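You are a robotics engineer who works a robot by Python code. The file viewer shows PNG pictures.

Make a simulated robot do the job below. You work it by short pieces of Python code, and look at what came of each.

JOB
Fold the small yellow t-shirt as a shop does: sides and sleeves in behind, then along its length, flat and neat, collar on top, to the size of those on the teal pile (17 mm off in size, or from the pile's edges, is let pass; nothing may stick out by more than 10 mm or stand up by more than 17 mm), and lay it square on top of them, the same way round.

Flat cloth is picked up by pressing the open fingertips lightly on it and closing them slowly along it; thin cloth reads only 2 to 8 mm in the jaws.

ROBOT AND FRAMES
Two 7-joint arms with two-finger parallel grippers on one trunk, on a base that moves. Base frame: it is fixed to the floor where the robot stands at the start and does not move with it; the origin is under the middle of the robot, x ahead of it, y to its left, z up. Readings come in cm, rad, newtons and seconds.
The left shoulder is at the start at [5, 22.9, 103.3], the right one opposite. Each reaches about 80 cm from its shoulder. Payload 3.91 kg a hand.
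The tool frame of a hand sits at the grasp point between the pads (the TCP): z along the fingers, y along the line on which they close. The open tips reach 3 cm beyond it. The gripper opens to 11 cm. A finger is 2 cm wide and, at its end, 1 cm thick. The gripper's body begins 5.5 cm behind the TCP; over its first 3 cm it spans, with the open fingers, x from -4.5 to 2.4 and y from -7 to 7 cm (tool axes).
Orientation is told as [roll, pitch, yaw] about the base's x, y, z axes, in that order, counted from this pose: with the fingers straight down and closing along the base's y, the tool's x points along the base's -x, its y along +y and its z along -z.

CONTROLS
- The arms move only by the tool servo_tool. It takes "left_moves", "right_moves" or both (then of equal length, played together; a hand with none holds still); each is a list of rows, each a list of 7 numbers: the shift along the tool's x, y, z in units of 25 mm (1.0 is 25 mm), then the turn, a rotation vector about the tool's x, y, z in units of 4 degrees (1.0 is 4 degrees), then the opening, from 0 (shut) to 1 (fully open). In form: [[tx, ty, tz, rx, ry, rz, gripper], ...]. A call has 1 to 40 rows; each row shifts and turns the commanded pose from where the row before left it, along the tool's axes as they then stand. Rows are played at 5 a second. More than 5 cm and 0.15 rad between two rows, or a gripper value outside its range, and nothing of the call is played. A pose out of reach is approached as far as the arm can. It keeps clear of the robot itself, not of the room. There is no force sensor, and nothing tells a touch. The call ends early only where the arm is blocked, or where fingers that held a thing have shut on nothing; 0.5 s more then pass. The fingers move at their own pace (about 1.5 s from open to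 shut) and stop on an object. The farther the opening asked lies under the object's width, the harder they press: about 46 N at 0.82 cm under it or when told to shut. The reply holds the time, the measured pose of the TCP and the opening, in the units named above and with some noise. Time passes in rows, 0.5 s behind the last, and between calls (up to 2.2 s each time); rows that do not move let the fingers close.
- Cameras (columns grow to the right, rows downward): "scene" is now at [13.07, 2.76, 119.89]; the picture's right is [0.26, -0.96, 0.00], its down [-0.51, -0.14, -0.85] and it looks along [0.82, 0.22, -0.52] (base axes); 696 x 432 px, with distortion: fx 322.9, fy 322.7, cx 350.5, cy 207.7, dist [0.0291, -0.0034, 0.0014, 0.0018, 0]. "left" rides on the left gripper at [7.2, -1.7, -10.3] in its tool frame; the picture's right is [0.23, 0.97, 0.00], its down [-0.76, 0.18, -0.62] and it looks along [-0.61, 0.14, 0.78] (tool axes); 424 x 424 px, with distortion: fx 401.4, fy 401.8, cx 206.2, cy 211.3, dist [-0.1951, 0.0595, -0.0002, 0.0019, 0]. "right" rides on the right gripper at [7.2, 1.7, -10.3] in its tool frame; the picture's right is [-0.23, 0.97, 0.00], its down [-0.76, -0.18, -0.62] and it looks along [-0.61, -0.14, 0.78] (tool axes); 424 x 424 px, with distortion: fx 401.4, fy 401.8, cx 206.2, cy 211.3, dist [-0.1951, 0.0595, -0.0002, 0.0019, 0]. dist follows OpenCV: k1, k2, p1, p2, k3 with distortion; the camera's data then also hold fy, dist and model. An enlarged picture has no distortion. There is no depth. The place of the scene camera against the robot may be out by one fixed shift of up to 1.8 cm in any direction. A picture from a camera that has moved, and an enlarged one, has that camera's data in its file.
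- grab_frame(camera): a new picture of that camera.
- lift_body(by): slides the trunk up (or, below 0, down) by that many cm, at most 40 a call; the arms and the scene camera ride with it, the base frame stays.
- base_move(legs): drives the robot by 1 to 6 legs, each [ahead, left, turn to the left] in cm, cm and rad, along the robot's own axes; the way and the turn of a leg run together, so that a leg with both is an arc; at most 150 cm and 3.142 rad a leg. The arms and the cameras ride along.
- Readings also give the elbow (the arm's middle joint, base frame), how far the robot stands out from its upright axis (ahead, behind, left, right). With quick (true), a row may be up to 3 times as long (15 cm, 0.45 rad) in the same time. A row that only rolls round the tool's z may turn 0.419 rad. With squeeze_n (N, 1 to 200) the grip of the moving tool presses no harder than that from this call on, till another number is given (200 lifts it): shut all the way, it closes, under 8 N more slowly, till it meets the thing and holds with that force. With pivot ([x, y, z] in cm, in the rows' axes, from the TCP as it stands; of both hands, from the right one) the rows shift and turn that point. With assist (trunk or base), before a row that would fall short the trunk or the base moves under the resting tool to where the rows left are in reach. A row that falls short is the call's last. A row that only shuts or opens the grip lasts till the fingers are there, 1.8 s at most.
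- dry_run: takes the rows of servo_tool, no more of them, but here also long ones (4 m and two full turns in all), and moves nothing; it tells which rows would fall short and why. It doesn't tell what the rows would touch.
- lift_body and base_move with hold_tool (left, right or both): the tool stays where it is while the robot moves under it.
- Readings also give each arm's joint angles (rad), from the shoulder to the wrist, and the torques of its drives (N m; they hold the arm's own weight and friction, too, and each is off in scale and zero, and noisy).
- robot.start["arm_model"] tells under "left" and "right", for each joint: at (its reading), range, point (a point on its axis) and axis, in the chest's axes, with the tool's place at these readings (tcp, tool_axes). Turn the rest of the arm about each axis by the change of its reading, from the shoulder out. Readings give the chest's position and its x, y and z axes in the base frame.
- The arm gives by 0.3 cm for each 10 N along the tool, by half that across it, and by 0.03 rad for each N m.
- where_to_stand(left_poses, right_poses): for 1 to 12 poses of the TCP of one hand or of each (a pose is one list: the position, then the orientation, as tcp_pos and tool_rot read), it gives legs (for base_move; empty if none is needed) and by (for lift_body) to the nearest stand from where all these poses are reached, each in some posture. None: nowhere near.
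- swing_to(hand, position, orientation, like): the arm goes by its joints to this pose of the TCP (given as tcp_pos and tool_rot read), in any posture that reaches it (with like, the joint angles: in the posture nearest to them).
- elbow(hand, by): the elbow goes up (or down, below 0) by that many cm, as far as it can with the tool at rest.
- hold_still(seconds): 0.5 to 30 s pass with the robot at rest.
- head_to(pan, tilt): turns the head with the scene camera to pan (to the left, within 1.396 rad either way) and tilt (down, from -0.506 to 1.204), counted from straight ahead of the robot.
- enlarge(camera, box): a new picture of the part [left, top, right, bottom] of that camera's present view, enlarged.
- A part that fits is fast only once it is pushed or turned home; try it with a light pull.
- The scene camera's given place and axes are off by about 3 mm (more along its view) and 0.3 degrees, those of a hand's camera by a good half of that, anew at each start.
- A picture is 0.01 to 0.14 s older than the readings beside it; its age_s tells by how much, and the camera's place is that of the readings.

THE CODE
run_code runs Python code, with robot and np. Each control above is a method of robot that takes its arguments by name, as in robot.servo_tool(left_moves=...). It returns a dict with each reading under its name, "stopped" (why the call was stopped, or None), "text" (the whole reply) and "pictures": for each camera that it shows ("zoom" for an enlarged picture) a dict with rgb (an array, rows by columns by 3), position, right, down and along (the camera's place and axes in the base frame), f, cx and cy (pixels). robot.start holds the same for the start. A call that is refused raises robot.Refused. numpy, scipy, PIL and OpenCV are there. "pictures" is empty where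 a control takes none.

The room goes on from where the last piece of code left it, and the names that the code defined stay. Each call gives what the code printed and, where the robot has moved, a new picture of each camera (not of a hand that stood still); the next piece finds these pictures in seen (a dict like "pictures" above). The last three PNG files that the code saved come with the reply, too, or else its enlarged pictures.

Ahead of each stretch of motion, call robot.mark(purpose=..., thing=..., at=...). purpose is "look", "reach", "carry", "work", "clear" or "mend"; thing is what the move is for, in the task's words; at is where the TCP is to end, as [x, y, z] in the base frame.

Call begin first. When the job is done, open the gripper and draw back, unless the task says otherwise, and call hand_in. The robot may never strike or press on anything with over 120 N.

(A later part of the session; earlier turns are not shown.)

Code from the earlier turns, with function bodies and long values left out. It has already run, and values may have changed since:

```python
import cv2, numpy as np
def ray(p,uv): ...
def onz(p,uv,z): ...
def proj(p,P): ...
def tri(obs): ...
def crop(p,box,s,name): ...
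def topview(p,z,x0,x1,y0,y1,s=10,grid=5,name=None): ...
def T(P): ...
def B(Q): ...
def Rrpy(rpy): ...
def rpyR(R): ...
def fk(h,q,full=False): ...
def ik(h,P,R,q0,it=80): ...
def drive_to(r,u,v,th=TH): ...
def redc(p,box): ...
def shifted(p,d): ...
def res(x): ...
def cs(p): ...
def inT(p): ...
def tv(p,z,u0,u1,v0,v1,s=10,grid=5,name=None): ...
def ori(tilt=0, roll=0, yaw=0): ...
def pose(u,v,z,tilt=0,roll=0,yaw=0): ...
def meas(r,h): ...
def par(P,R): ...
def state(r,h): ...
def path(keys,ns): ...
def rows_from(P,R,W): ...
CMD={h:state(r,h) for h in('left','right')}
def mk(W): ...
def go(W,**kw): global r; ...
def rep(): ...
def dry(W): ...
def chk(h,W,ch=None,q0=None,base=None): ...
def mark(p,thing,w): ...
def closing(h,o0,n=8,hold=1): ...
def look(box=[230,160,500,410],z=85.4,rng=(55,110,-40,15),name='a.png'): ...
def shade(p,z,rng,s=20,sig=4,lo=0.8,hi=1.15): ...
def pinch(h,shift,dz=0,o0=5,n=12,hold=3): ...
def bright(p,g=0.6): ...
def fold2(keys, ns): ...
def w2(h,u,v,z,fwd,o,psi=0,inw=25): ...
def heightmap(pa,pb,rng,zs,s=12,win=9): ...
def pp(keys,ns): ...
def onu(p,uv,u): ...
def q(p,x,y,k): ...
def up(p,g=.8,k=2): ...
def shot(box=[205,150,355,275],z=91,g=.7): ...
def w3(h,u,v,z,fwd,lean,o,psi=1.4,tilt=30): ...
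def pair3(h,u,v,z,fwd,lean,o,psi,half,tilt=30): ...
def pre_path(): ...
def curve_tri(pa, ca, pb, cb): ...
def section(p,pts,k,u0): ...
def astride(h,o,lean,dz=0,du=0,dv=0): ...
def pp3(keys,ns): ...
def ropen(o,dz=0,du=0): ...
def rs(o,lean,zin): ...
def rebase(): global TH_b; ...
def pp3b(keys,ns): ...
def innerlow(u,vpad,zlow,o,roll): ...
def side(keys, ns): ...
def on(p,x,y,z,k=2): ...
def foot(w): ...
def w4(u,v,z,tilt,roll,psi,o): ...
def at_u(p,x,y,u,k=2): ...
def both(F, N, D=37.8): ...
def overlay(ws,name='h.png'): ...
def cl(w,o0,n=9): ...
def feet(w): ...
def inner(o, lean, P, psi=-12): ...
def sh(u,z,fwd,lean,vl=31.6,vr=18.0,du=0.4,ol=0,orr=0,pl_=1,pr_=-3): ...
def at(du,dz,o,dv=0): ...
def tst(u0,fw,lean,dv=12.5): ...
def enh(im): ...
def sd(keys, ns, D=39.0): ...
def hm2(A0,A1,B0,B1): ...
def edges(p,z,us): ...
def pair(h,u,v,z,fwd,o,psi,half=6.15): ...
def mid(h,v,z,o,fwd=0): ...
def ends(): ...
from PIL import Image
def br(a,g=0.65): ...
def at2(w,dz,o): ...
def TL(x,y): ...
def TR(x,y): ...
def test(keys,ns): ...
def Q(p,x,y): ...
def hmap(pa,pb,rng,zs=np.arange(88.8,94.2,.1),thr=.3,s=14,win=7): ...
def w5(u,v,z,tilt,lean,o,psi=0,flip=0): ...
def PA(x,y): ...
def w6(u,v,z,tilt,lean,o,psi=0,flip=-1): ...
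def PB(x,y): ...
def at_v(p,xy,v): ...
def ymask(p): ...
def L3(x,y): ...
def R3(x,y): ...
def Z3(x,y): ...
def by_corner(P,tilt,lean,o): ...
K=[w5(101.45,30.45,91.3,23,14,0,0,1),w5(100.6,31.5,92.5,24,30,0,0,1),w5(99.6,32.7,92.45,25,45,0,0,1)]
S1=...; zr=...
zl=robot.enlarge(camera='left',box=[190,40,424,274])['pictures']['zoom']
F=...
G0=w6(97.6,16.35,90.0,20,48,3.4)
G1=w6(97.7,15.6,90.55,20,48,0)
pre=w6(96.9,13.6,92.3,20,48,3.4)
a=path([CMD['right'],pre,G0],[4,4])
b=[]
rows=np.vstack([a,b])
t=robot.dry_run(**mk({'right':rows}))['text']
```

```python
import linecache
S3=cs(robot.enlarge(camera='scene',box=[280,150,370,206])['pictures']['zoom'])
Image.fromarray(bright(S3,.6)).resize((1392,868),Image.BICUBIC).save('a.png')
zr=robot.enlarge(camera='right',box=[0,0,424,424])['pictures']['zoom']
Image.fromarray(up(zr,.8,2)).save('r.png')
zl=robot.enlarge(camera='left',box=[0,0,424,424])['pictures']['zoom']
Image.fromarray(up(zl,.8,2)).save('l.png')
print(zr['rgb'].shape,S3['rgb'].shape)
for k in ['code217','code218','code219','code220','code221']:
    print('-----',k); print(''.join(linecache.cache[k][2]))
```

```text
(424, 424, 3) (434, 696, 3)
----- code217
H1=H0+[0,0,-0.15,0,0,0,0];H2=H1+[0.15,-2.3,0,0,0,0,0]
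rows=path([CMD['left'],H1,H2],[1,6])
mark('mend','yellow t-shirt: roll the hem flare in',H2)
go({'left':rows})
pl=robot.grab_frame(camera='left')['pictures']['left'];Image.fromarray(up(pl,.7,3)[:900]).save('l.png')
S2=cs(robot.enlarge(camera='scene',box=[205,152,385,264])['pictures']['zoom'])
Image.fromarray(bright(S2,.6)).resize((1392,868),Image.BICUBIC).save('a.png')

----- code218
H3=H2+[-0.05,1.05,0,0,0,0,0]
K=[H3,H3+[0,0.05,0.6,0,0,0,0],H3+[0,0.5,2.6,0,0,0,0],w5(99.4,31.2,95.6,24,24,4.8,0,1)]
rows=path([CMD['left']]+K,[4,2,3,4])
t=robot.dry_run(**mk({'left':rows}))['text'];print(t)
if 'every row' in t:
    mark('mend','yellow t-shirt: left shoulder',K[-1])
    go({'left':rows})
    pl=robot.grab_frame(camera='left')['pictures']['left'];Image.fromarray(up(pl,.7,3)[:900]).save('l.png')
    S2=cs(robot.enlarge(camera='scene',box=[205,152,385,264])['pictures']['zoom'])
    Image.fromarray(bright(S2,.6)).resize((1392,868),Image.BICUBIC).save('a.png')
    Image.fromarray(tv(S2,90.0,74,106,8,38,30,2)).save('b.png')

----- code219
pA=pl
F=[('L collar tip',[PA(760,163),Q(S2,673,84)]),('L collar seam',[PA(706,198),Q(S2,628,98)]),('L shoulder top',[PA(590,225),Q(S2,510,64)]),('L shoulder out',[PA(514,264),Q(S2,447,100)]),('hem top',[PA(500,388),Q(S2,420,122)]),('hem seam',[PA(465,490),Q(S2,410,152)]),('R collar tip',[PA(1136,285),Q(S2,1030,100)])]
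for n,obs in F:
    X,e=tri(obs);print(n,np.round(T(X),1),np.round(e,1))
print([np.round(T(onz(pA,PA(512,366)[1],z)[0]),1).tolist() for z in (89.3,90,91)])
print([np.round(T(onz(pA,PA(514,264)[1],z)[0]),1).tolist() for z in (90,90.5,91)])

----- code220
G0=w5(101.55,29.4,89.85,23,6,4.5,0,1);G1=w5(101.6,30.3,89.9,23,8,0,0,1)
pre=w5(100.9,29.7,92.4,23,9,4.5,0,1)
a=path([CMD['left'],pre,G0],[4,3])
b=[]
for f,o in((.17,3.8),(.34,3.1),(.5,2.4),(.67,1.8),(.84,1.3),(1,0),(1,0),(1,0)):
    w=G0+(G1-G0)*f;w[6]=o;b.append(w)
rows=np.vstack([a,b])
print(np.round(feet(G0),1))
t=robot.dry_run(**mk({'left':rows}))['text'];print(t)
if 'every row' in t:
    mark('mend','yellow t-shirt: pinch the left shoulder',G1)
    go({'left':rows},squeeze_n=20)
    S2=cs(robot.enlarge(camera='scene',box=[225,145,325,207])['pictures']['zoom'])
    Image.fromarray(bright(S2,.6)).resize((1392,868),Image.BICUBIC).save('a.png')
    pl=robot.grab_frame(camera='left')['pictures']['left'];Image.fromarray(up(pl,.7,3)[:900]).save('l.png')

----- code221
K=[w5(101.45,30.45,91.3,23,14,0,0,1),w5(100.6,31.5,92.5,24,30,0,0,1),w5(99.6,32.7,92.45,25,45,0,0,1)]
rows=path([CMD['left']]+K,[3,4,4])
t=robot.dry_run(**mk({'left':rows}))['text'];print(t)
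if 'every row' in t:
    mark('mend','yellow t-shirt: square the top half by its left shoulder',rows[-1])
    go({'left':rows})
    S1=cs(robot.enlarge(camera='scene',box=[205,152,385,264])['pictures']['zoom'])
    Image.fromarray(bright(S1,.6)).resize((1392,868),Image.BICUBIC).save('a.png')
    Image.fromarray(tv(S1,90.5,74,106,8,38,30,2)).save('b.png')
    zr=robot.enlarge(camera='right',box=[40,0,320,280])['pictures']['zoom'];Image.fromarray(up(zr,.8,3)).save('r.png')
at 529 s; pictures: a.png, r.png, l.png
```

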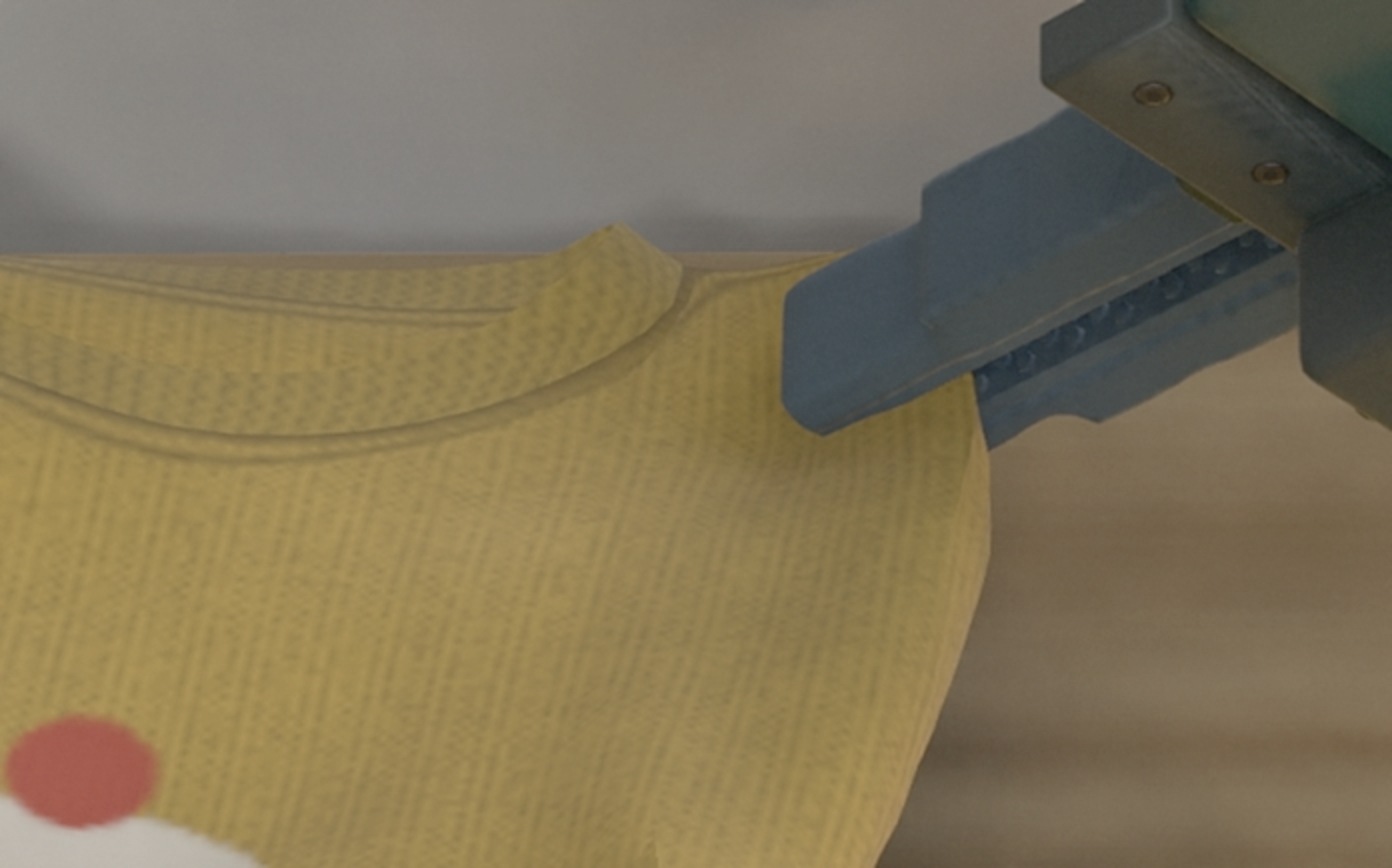

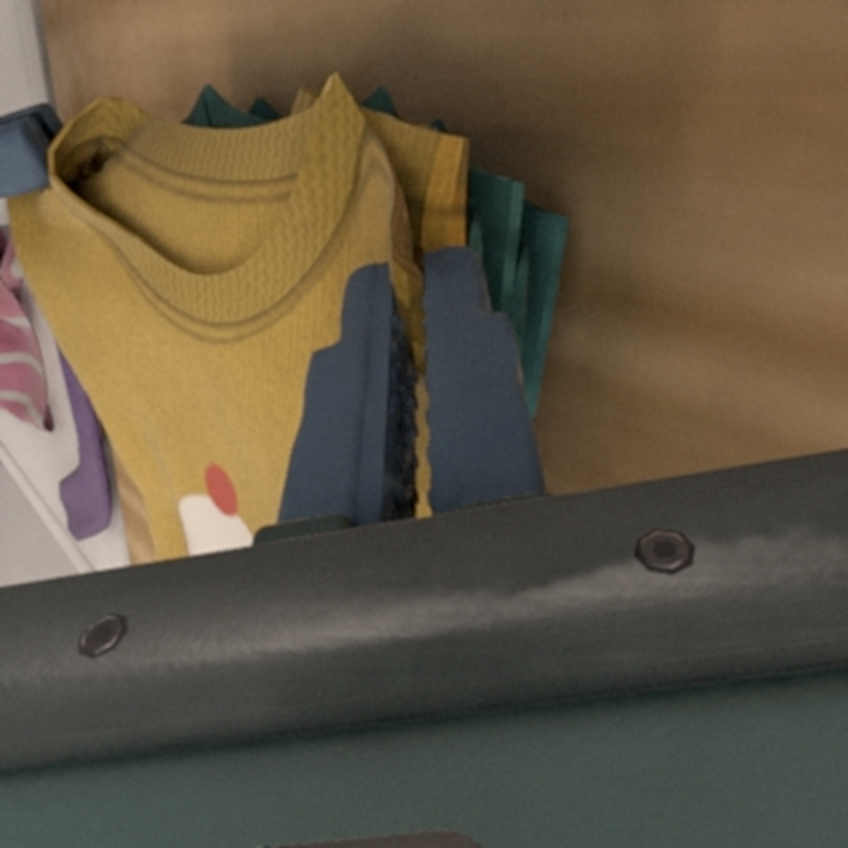

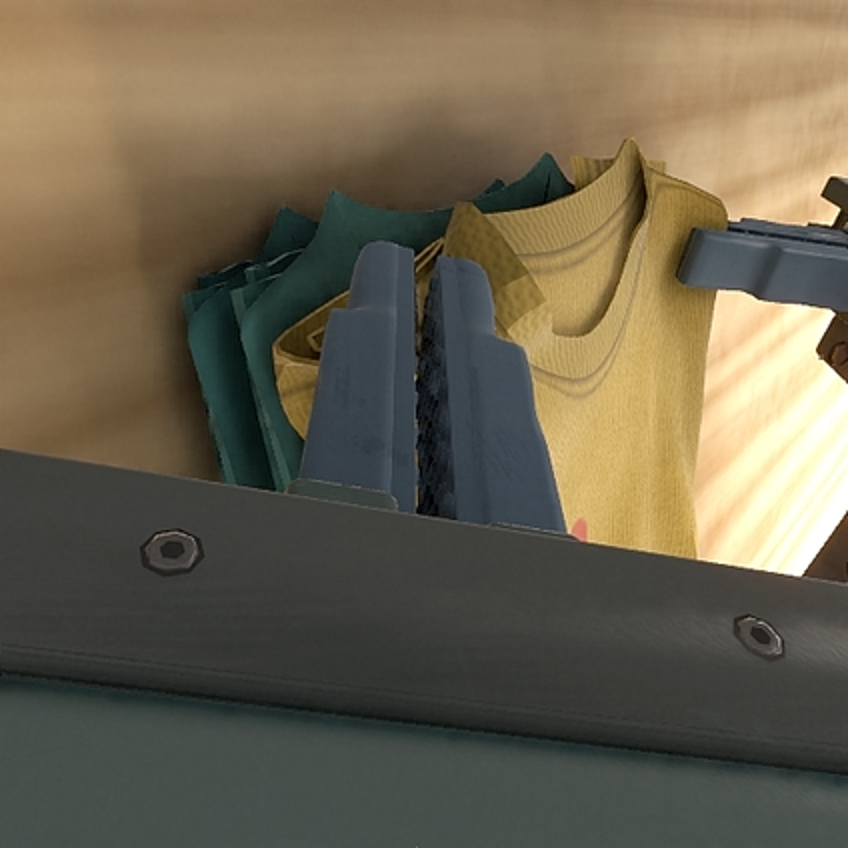

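```python
S1=cs(robot.enlarge(camera='scene',box=[205,152,385,264])['pictures']['zoom'])
Image.fromarray(bright(S1,.6)).resize((1392,868),Image.BICUBIC).save('a.png')
Image.fromarray(tv(S1,90.5,74,106,8,38,30,2)).save('b.png')
print(np.round(feet(CMD['right']),1)); print(np.round(feet(CMD['left']),1))
```

```text
[[96.8 15.6 90.2]
 [98.6 15.6 90.9]
 [98.4 16.3 91.6]
 [96.5 16.3 90.9]
 [96.8 15.6 90.2]
 [98.6 15.6 90.9]
 [98.9 14.9 90.2]
 [97.  14.9 89.5]]
[[ 98.7  32.7  92. ]
 [100.5  32.7  92.9]
 [100.8  33.4  92.2]
 [ 99.   33.4  91.4]
 [ 98.7  32.7  92. ]
 [100.5  32.7  92.9]
 [100.2  32.   93.5]
 [ 98.4  32.   92.7]]
at 529 s; pictures: a.png, b.png
```

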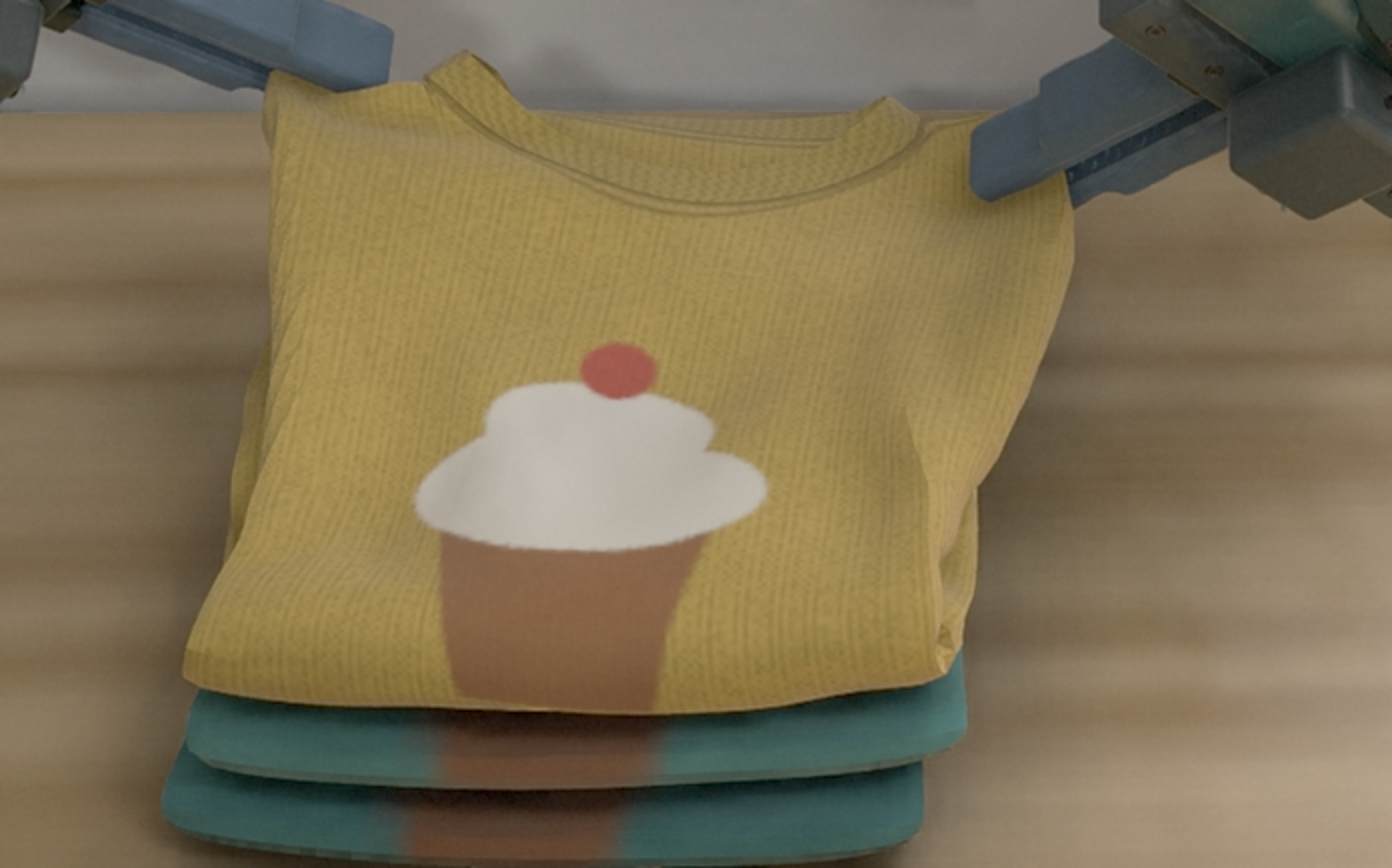

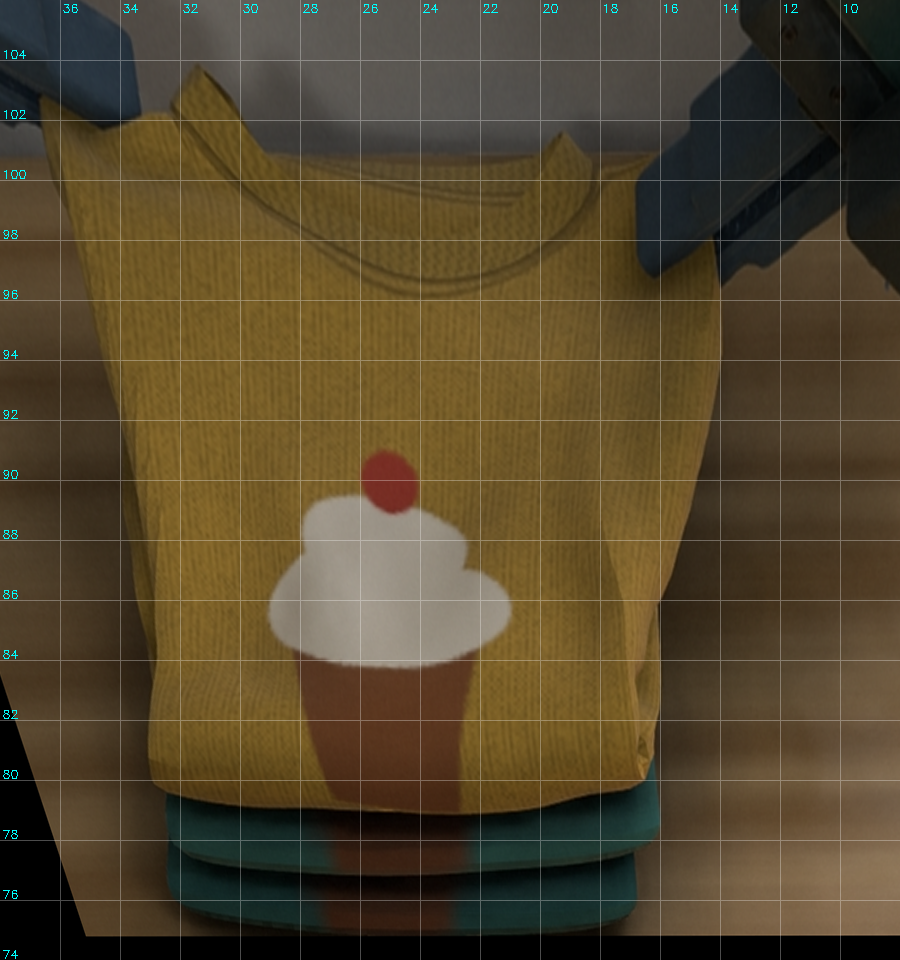

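```python
K=[w6(97.7,16.3,92.4,20,49,0),w6(97.85,18.0,92.9,20,50,0),w6(98.0,19.8,91.8,20,50,0)]
rows=path([CMD['right']]+K,[4,3,4])
t=robot.dry_run(**mk({'right':rows}))['text'];print(t)
if 'every row' in t:
    mark('mend','yellow t-shirt: tuck the right shoulder in',rows[-1])
    go({'right':rows})
    S1=cs(robot.enlarge(camera='scene',box=[205,152,385,264])['pictures']['zoom'])
    Image.fromarray(bright(S1,.6)).resize((1392,868),Image.BICUBIC).save('a.png')
    zr=robot.enlarge(camera='right',box=[40,0,320,280])['pictures']['zoom'];Image.fromarray(up(zr,.8,3)).save('r.png')
    zl=robot.enlarge(camera='left',box=[150,20,424,294])['pictures']['zoom'];Image.fromarray(up(zl,.8,2)).save('l.png')
```

```text
every row is in reach
t 531.1 stopped None
left [ 99.46  32.72  92.39  17.25 -47.75 161.89   0.34] dev [-0.14  0.02 -0.06 -0.14  0.06  0.14] tq [17.01  0.52  3.82  0.44  0.7  -0.08  0.05]
right [  97.85   19.77   91.94   12.89   51.4  -164.58    0.51] dev [-0.15 -0.03  0.14  0.19 -0.34 -0.16] tq [18.01 -1.37  3.87  1.8   0.45 -0.35  0.01]
at 533 s; pictures: scene, right, a.png, r.png, l.png
```

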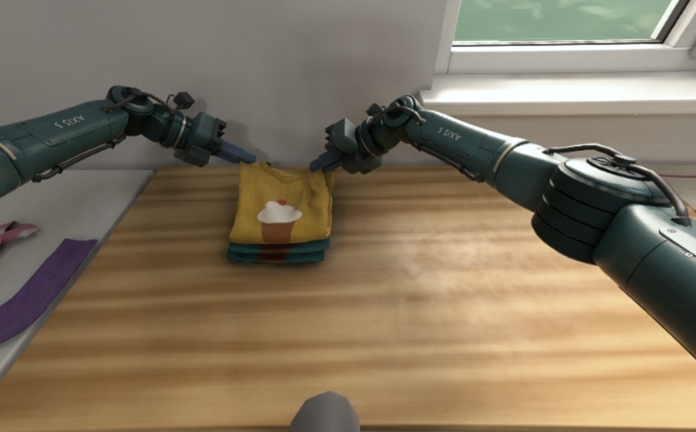

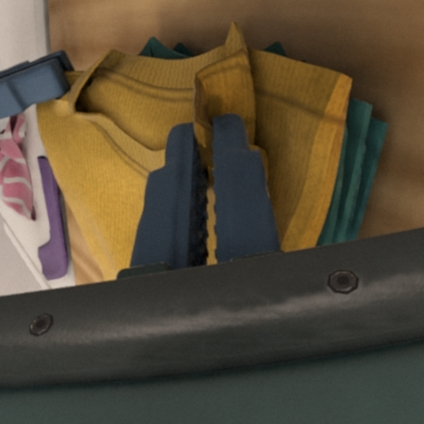

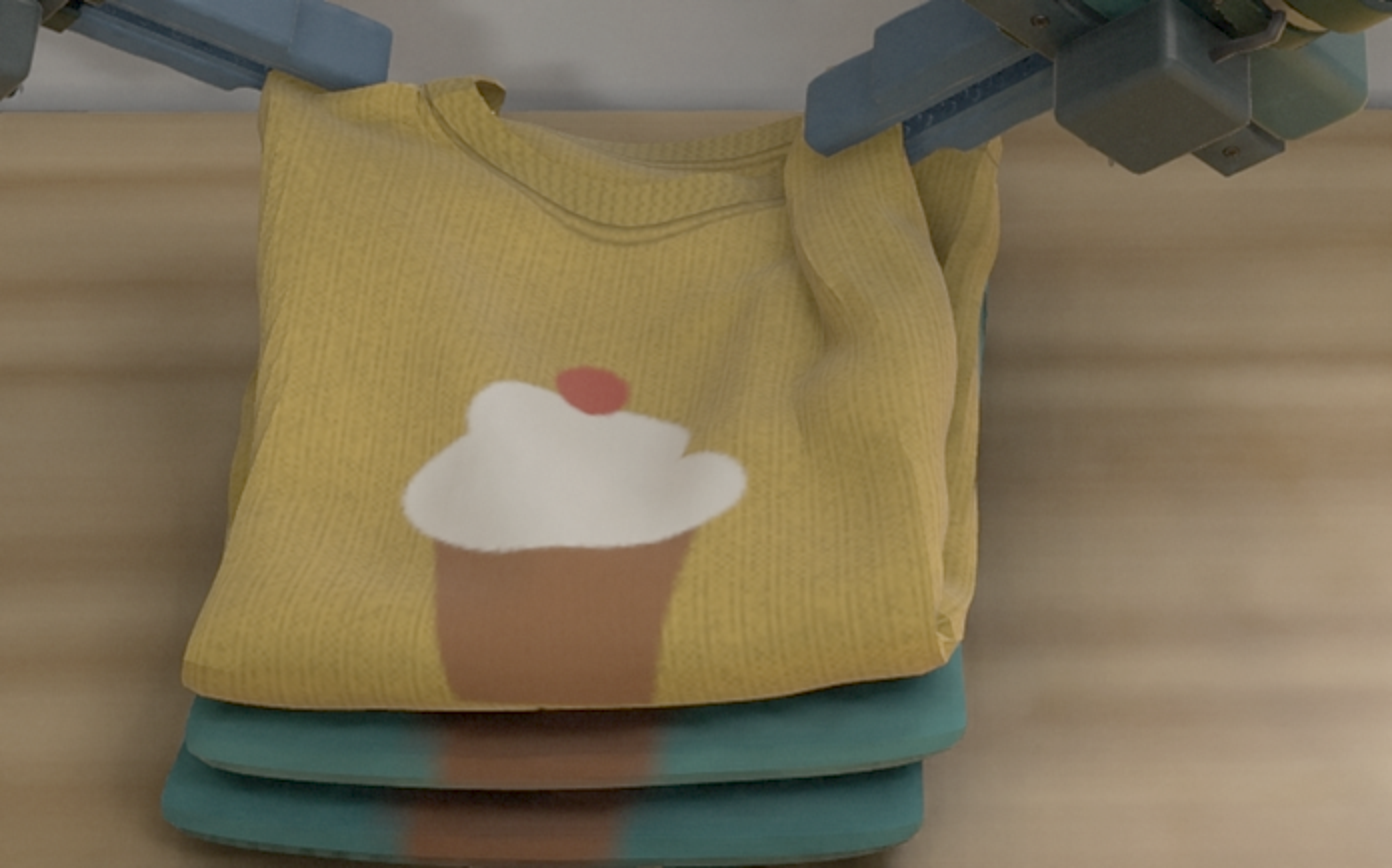

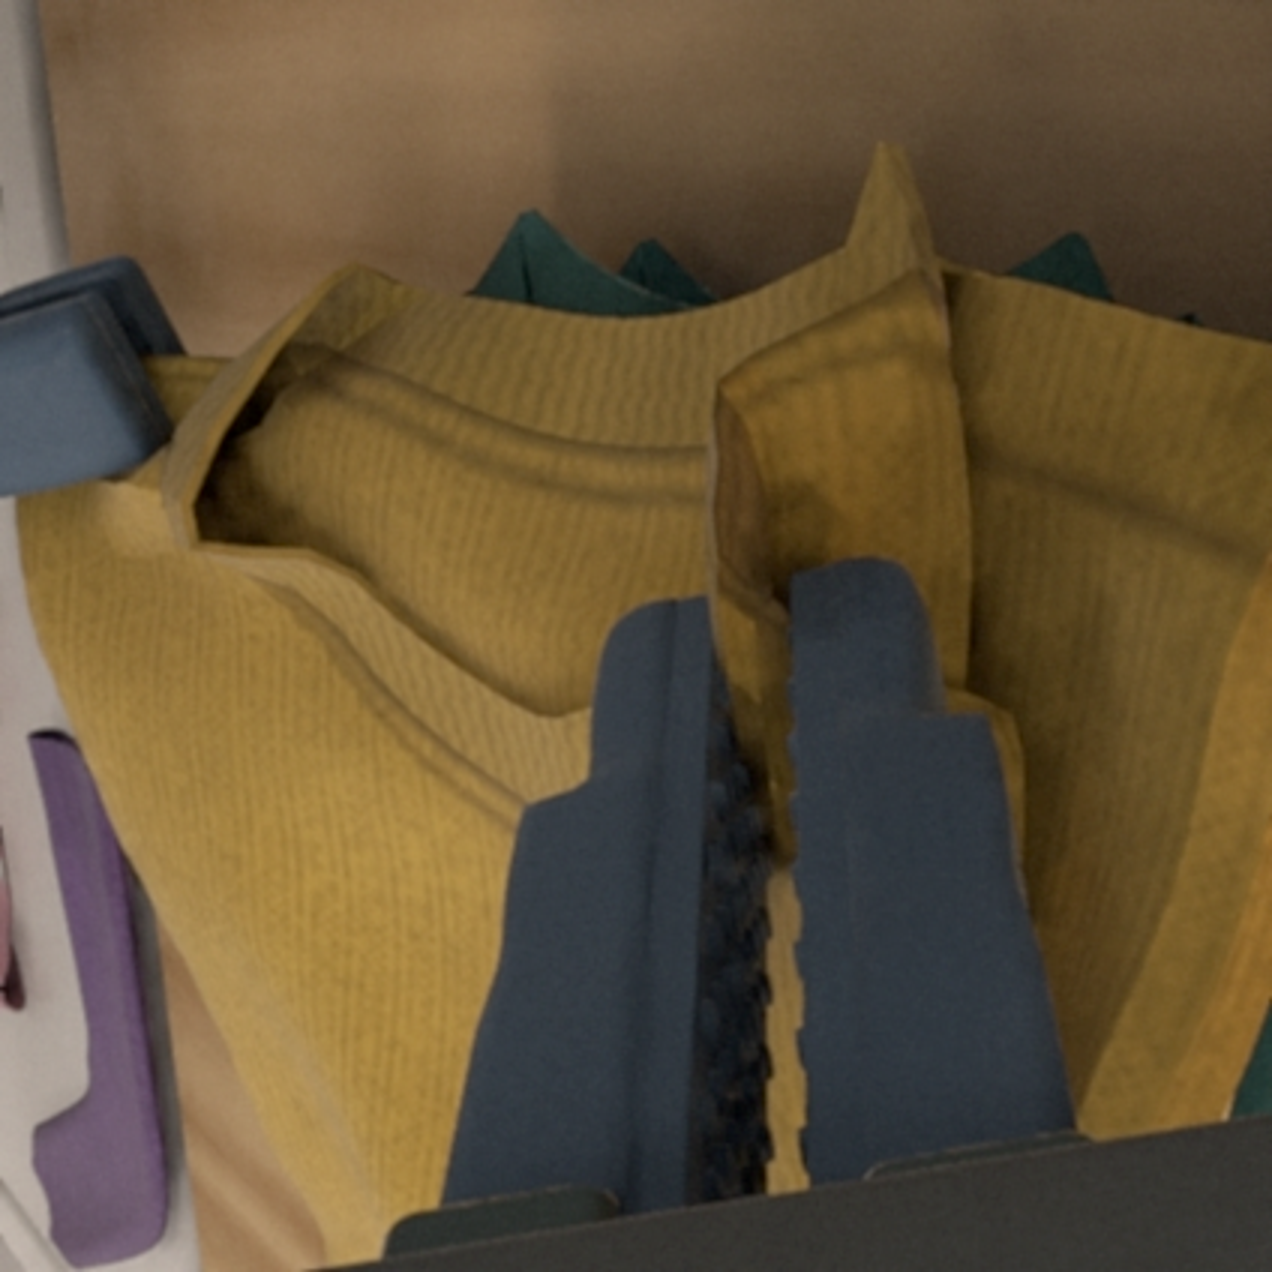

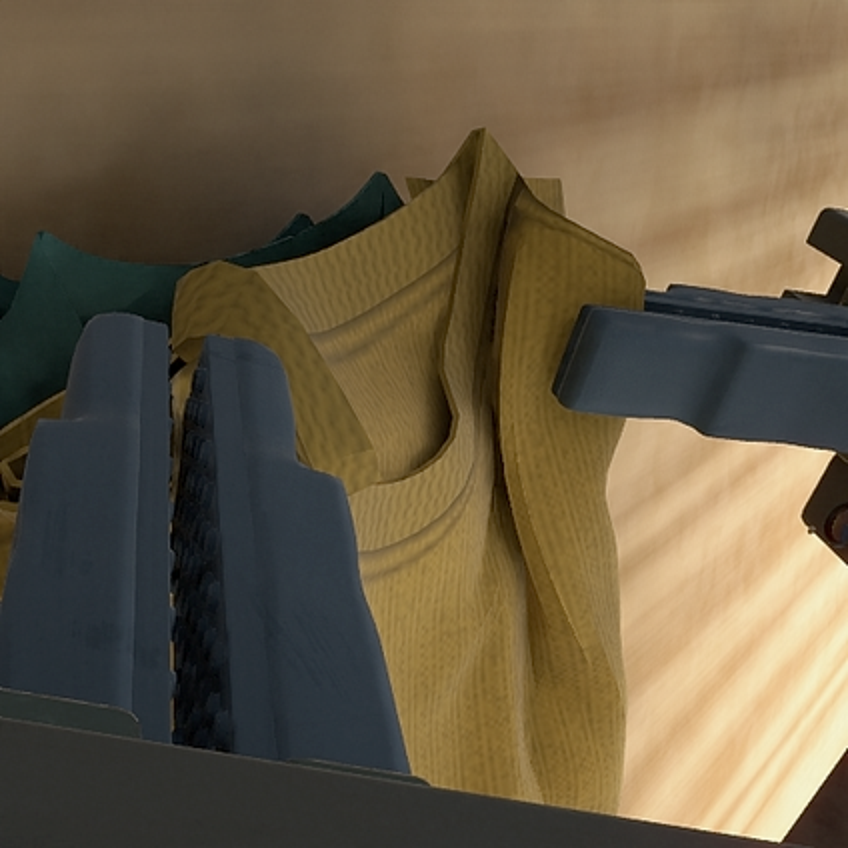

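```python
L2=lambda x,y:q(zl,x,y,2)
F=[('R collar tip',[R3(885,145),L2(478,130)]),('R collar seam',[R3(935,262),L2(520,180)]),('hem R corner',[Q(S1,998,140),L2(560,180)]),('L collar tip',[R3(355,267),Q(S1,490,80),L2(225,262)]),('neck',[Q(S1,620,243),R3(500,820)])]
for n,obs in F:
    X,e=tri(obs);print(n,np.round(T(X),1),np.round(e,1))
for a in [(905,140),(925,200),(945,270),(955,360),(945,480),(940,560)]: print(a,[np.round(on(S1,*a,z),1).tolist() for z in(90.5,91.5,92.5)])
```

```text
R collar tip [102.5  20.7  90.1] [3.6 2.2]
R collar seam [101.5  19.6  90.4] [0.1 0.1]
hem R corner [101.2  16.1  89.5] [3.  3.8]
L collar tip [101.   29.9  91. ] [10.2  6.6  0.9]
neck [94.6 25.7 91. ] [4.4 6.1]
(905, 140) [[99.5, 18.6, 90.5], [98.1, 18.5, 91.5], [96.7, 18.3, 92.5]]
(925, 200) [[96.8, 17.9, 90.5], [95.5, 17.8, 91.5], [94.2, 17.7, 92.5]]
(945, 270) [[93.9, 17.2, 90.5], [92.6, 17.1, 91.5], [91.4, 17.0, 92.5]]
(955, 360) [[90.3, 16.8, 90.5], [89.2, 16.7, 91.5], [88.0, 16.6, 92.5]]
(945, 480) [[86.1, 16.8, 90.5], [85.0, 16.7, 91.5], [84.0, 16.6, 92.5]]
(940, 560) [[83.4, 16.8, 90.5], [82.5, 16.7, 91.5], [81.5, 16.6, 92.5]]
at 533 s; pictures: none, as the robot has not moved
```

```python
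K=[w6(98.25,17.7,91.8,20,50,0)]
rows=path([CMD['right']]+K,[6])
mark('mend','yellow t-shirt: right shoulder to the edge of the pile',rows[-1])
go({'right':rows})
S1=cs(robot.enlarge(camera='scene',box=[205,152,385,264])['pictures']['zoom'])
Image.fromarray(bright(S1,.6)).resize((1392,868),Image.BICUBIC).save('a.png')
zr=robot.enlarge(camera='right',box=[40,0,320,280])['pictures']['zoom'];Image.fromarray(up(zr,.8,3)).save('r.png')
zl=robot.enlarge(camera='left',box=[150,20,424,294])['pictures']['zoom'];Image.fromarray(up(zl,.8,2)).save('l.png')
```

```text
t 534.2 stopped None
left [ 99.45  32.73  92.39  17.25 -47.75 161.89   0.34] dev [-0.15  0.03 -0.06 -0.14  0.06  0.14] tq [16.78  0.57  3.67 -0.04  0.68 -0.09  0.02]
right [  98.09   17.68   92.     12.89   51.4  -164.58    0.51] dev [-0.16 -0.02  0.2   0.19 -0.34 -0.16] tq [18.23 -0.91  3.57  2.04  0.39 -0.4   0.07]
at 534 s; pictures: scene, right, a.png, r.png, l.png
```

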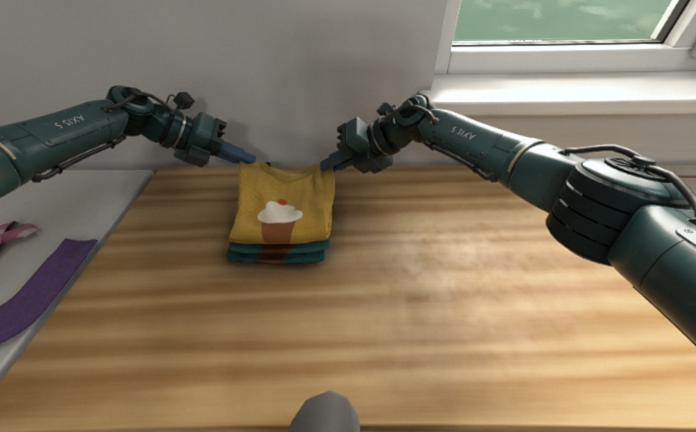

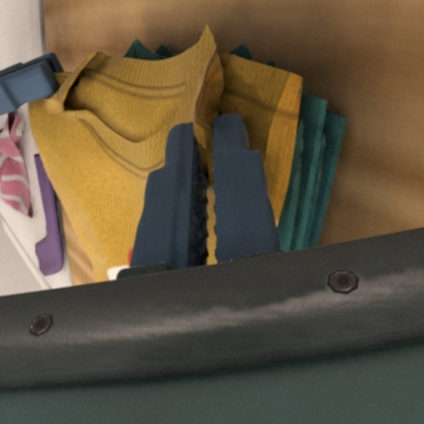

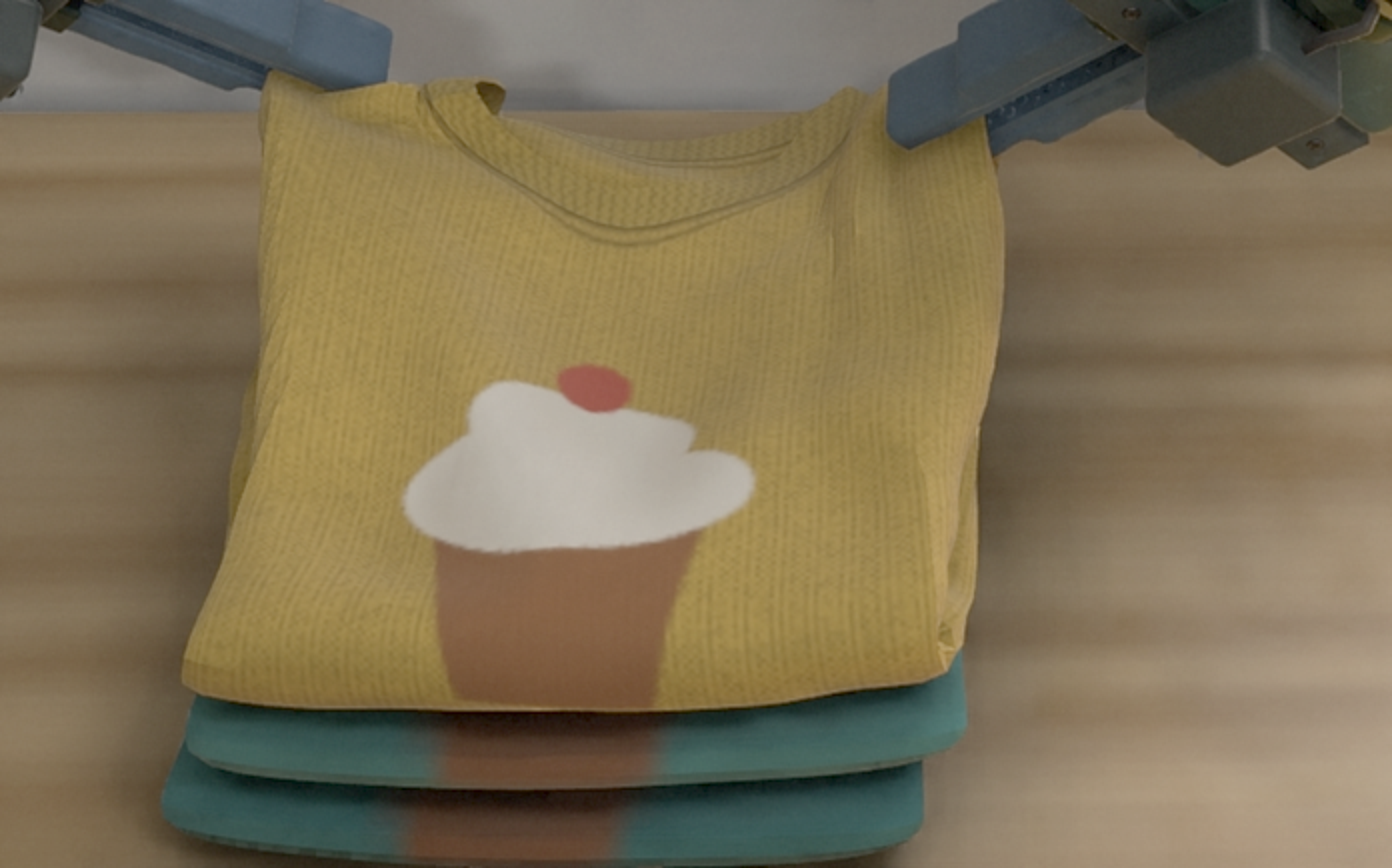

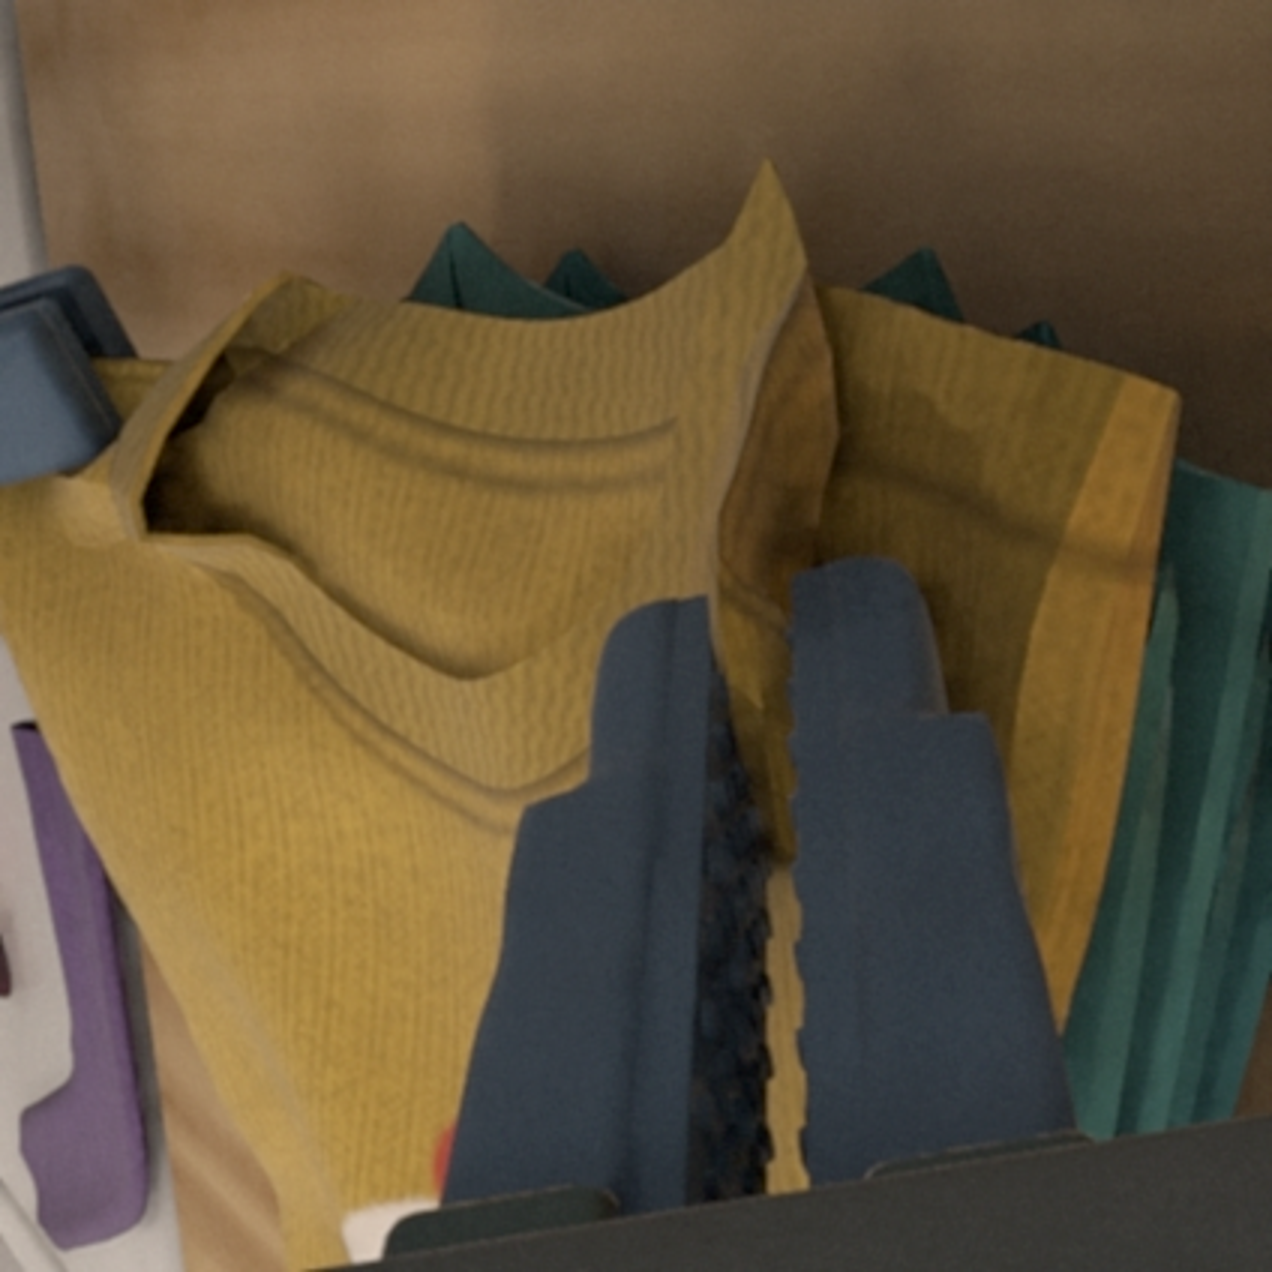

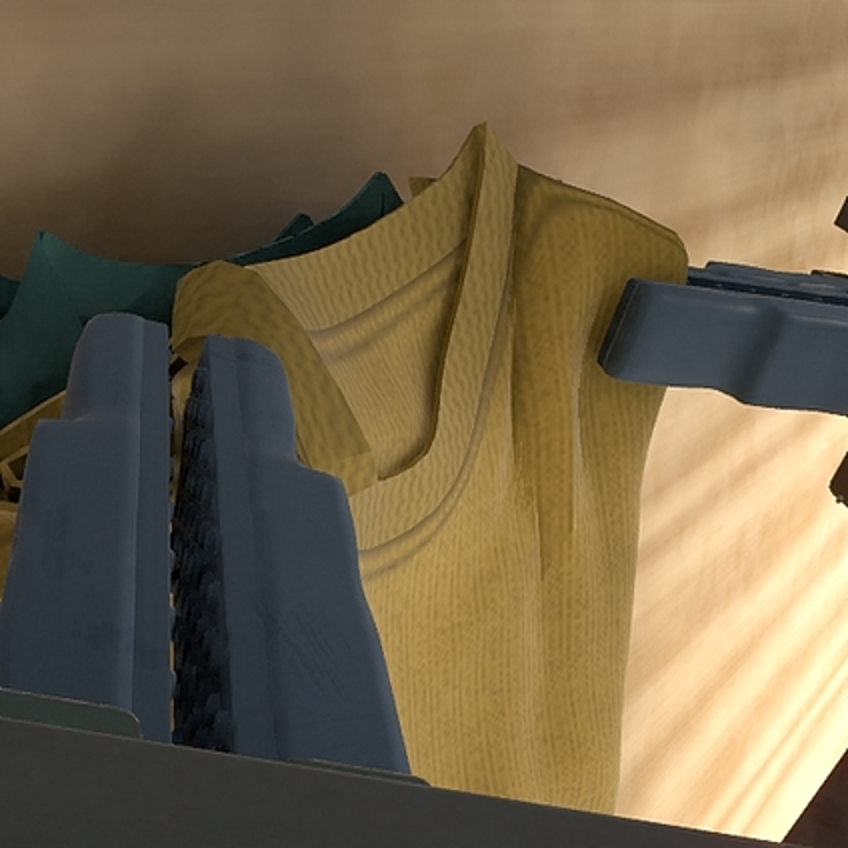

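```python
F=[('R collar tip',[R3(767,158),L2(484,123),Q(S1,850,88)]),('R collar seam',[R3(805,265),L2(518,166)]),('R crest far',[R3(722,590),L2(684,248)]),('L collar tip',[R3(290,275),L2(225,262)]),('L seam',[Q(S1,424,84),R3(110,440)]),('neck',[Q(S1,620,243),R3(500,828)])]
for n,obs in F:
    X,e=tri(obs);print(n,np.round(T(X),1),np.round(e,1))
for a in [(985,120),(998,190),(1004,250),(998,340),(985,410),(978,480),(972,600)]: print(a,[np.round(on(S1,*a,z),1).tolist() for z in(90.5,91.5,92.5)])
for a in [(268,75),(260,120),(260,220),(262,330),(245,400),(230,490),(222,570),(184,660)]: print(a,[np.round(on(S1,*a,z),1).tolist() for z in(90,91,92,93,94)])
zb=robot.enlarge(camera='left',box=[90,90,250,250])['pictures']['zoom'];Image.fromarray(up(zb,.7,2)).save('l.png')
zb=robot.enlarge(camera='right',box=[0,30,150,180])['pictures']['zoom'];Image.fromarray(up(zb,.7,2)).save('r.png')
Image.fromarray(bright(robot.enlarge(camera='scene',box=[225,148,305,198])['pictures']['zoom'],.6)).resize((1392,868),Image.BICUBIC).save('a.png')
```

```text
R collar tip [102.6  20.4  90. ] [4.4 2.5 0.6]
R collar seam [101.7  19.4  90.3] [3.7 2.3]
R crest far [99.6 17.  93. ] [9.9 5.3]
L collar tip [100.9  29.6  90.8] [2.2 2.7]
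L seam [98.6 31.1 93. ] [0.6 0.8]
neck [94.3 25.4 90.7] [7.  8.9]
(985, 120) [[100.5, 16.5, 90.5], [99.0, 16.4, 91.5], [97.6, 16.3, 92.5]]
(998, 190) [[97.3, 16.0, 90.5], [95.9, 15.9, 91.5], [94.6, 15.8, 92.5]]
(1004, 250) [[94.7, 15.7, 90.5], [93.4, 15.7, 91.5], [92.2, 15.6, 92.5]]
(998, 340) [[91.1, 15.8, 90.5], [89.9, 15.7, 91.5], [88.8, 15.6, 92.5]]
(985, 410) [[88.5, 16.0, 90.5], [87.4, 15.9, 91.5], [86.3, 15.8, 92.5]]
(978, 480) [[86.1, 16.1, 90.5], [85.0, 16.0, 91.5], [84.0, 15.9, 92.5]]
(972, 600) [[82.2, 16.0, 90.5], [81.3, 16.0, 91.5], [80.3, 15.9, 92.5]]
(268, 75) [[103.3, 37.0, 90.0], [101.8, 36.4, 91.0], [100.4, 35.8, 92.0], [98.9, 35.2, 93.0], [97.4, 34.6, 94.0]]
(260, 120) [[101.1, 36.7, 90.0], [99.7, 36.1, 91.0], [98.3, 35.5, 92.0], [96.9, 34.9, 93.0], [95.5, 34.4, 94.0]]
(260, 220) [[96.5, 35.5, 90.0], [95.2, 35.0, 91.0], [94.0, 34.4, 92.0], [92.7, 33.9, 93.0], [91.4, 33.3, 94.0]]
(262, 330) [[92.0, 34.4, 90.0], [90.8, 33.8, 91.0], [89.7, 33.3, 92.0], [88.5, 32.8, 93.0], [87.3, 32.3, 94.0]]
(245, 400) [[89.4, 34.1, 90.0], [88.3, 33.6, 91.0], [87.1, 33.1, 92.0], [86.0, 32.5, 93.0], [84.9, 32.0, 94.0]]
(230, 490) [[86.2, 33.6, 90.0], [85.2, 33.1, 91.0], [84.1, 32.6, 92.0], [83.1, 32.1, 93.0], [82.1, 31.6, 94.0]]
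(222, 570) [[83.6, 33.1, 90.0], [82.6, 32.6, 91.0], [81.6, 32.2, 92.0], [80.7, 31.7, 93.0], [79.7, 31.2, 94.0]]
(184, 660) [[80.8, 33.3, 90.0], [79.9, 32.8, 91.0], [79.0, 32.3, 92.0], [78.1, 31.8, 93.0], [77.2, 31.3, 94.0]]
at 534 s; pictures: l.png, r.png, a.png
```

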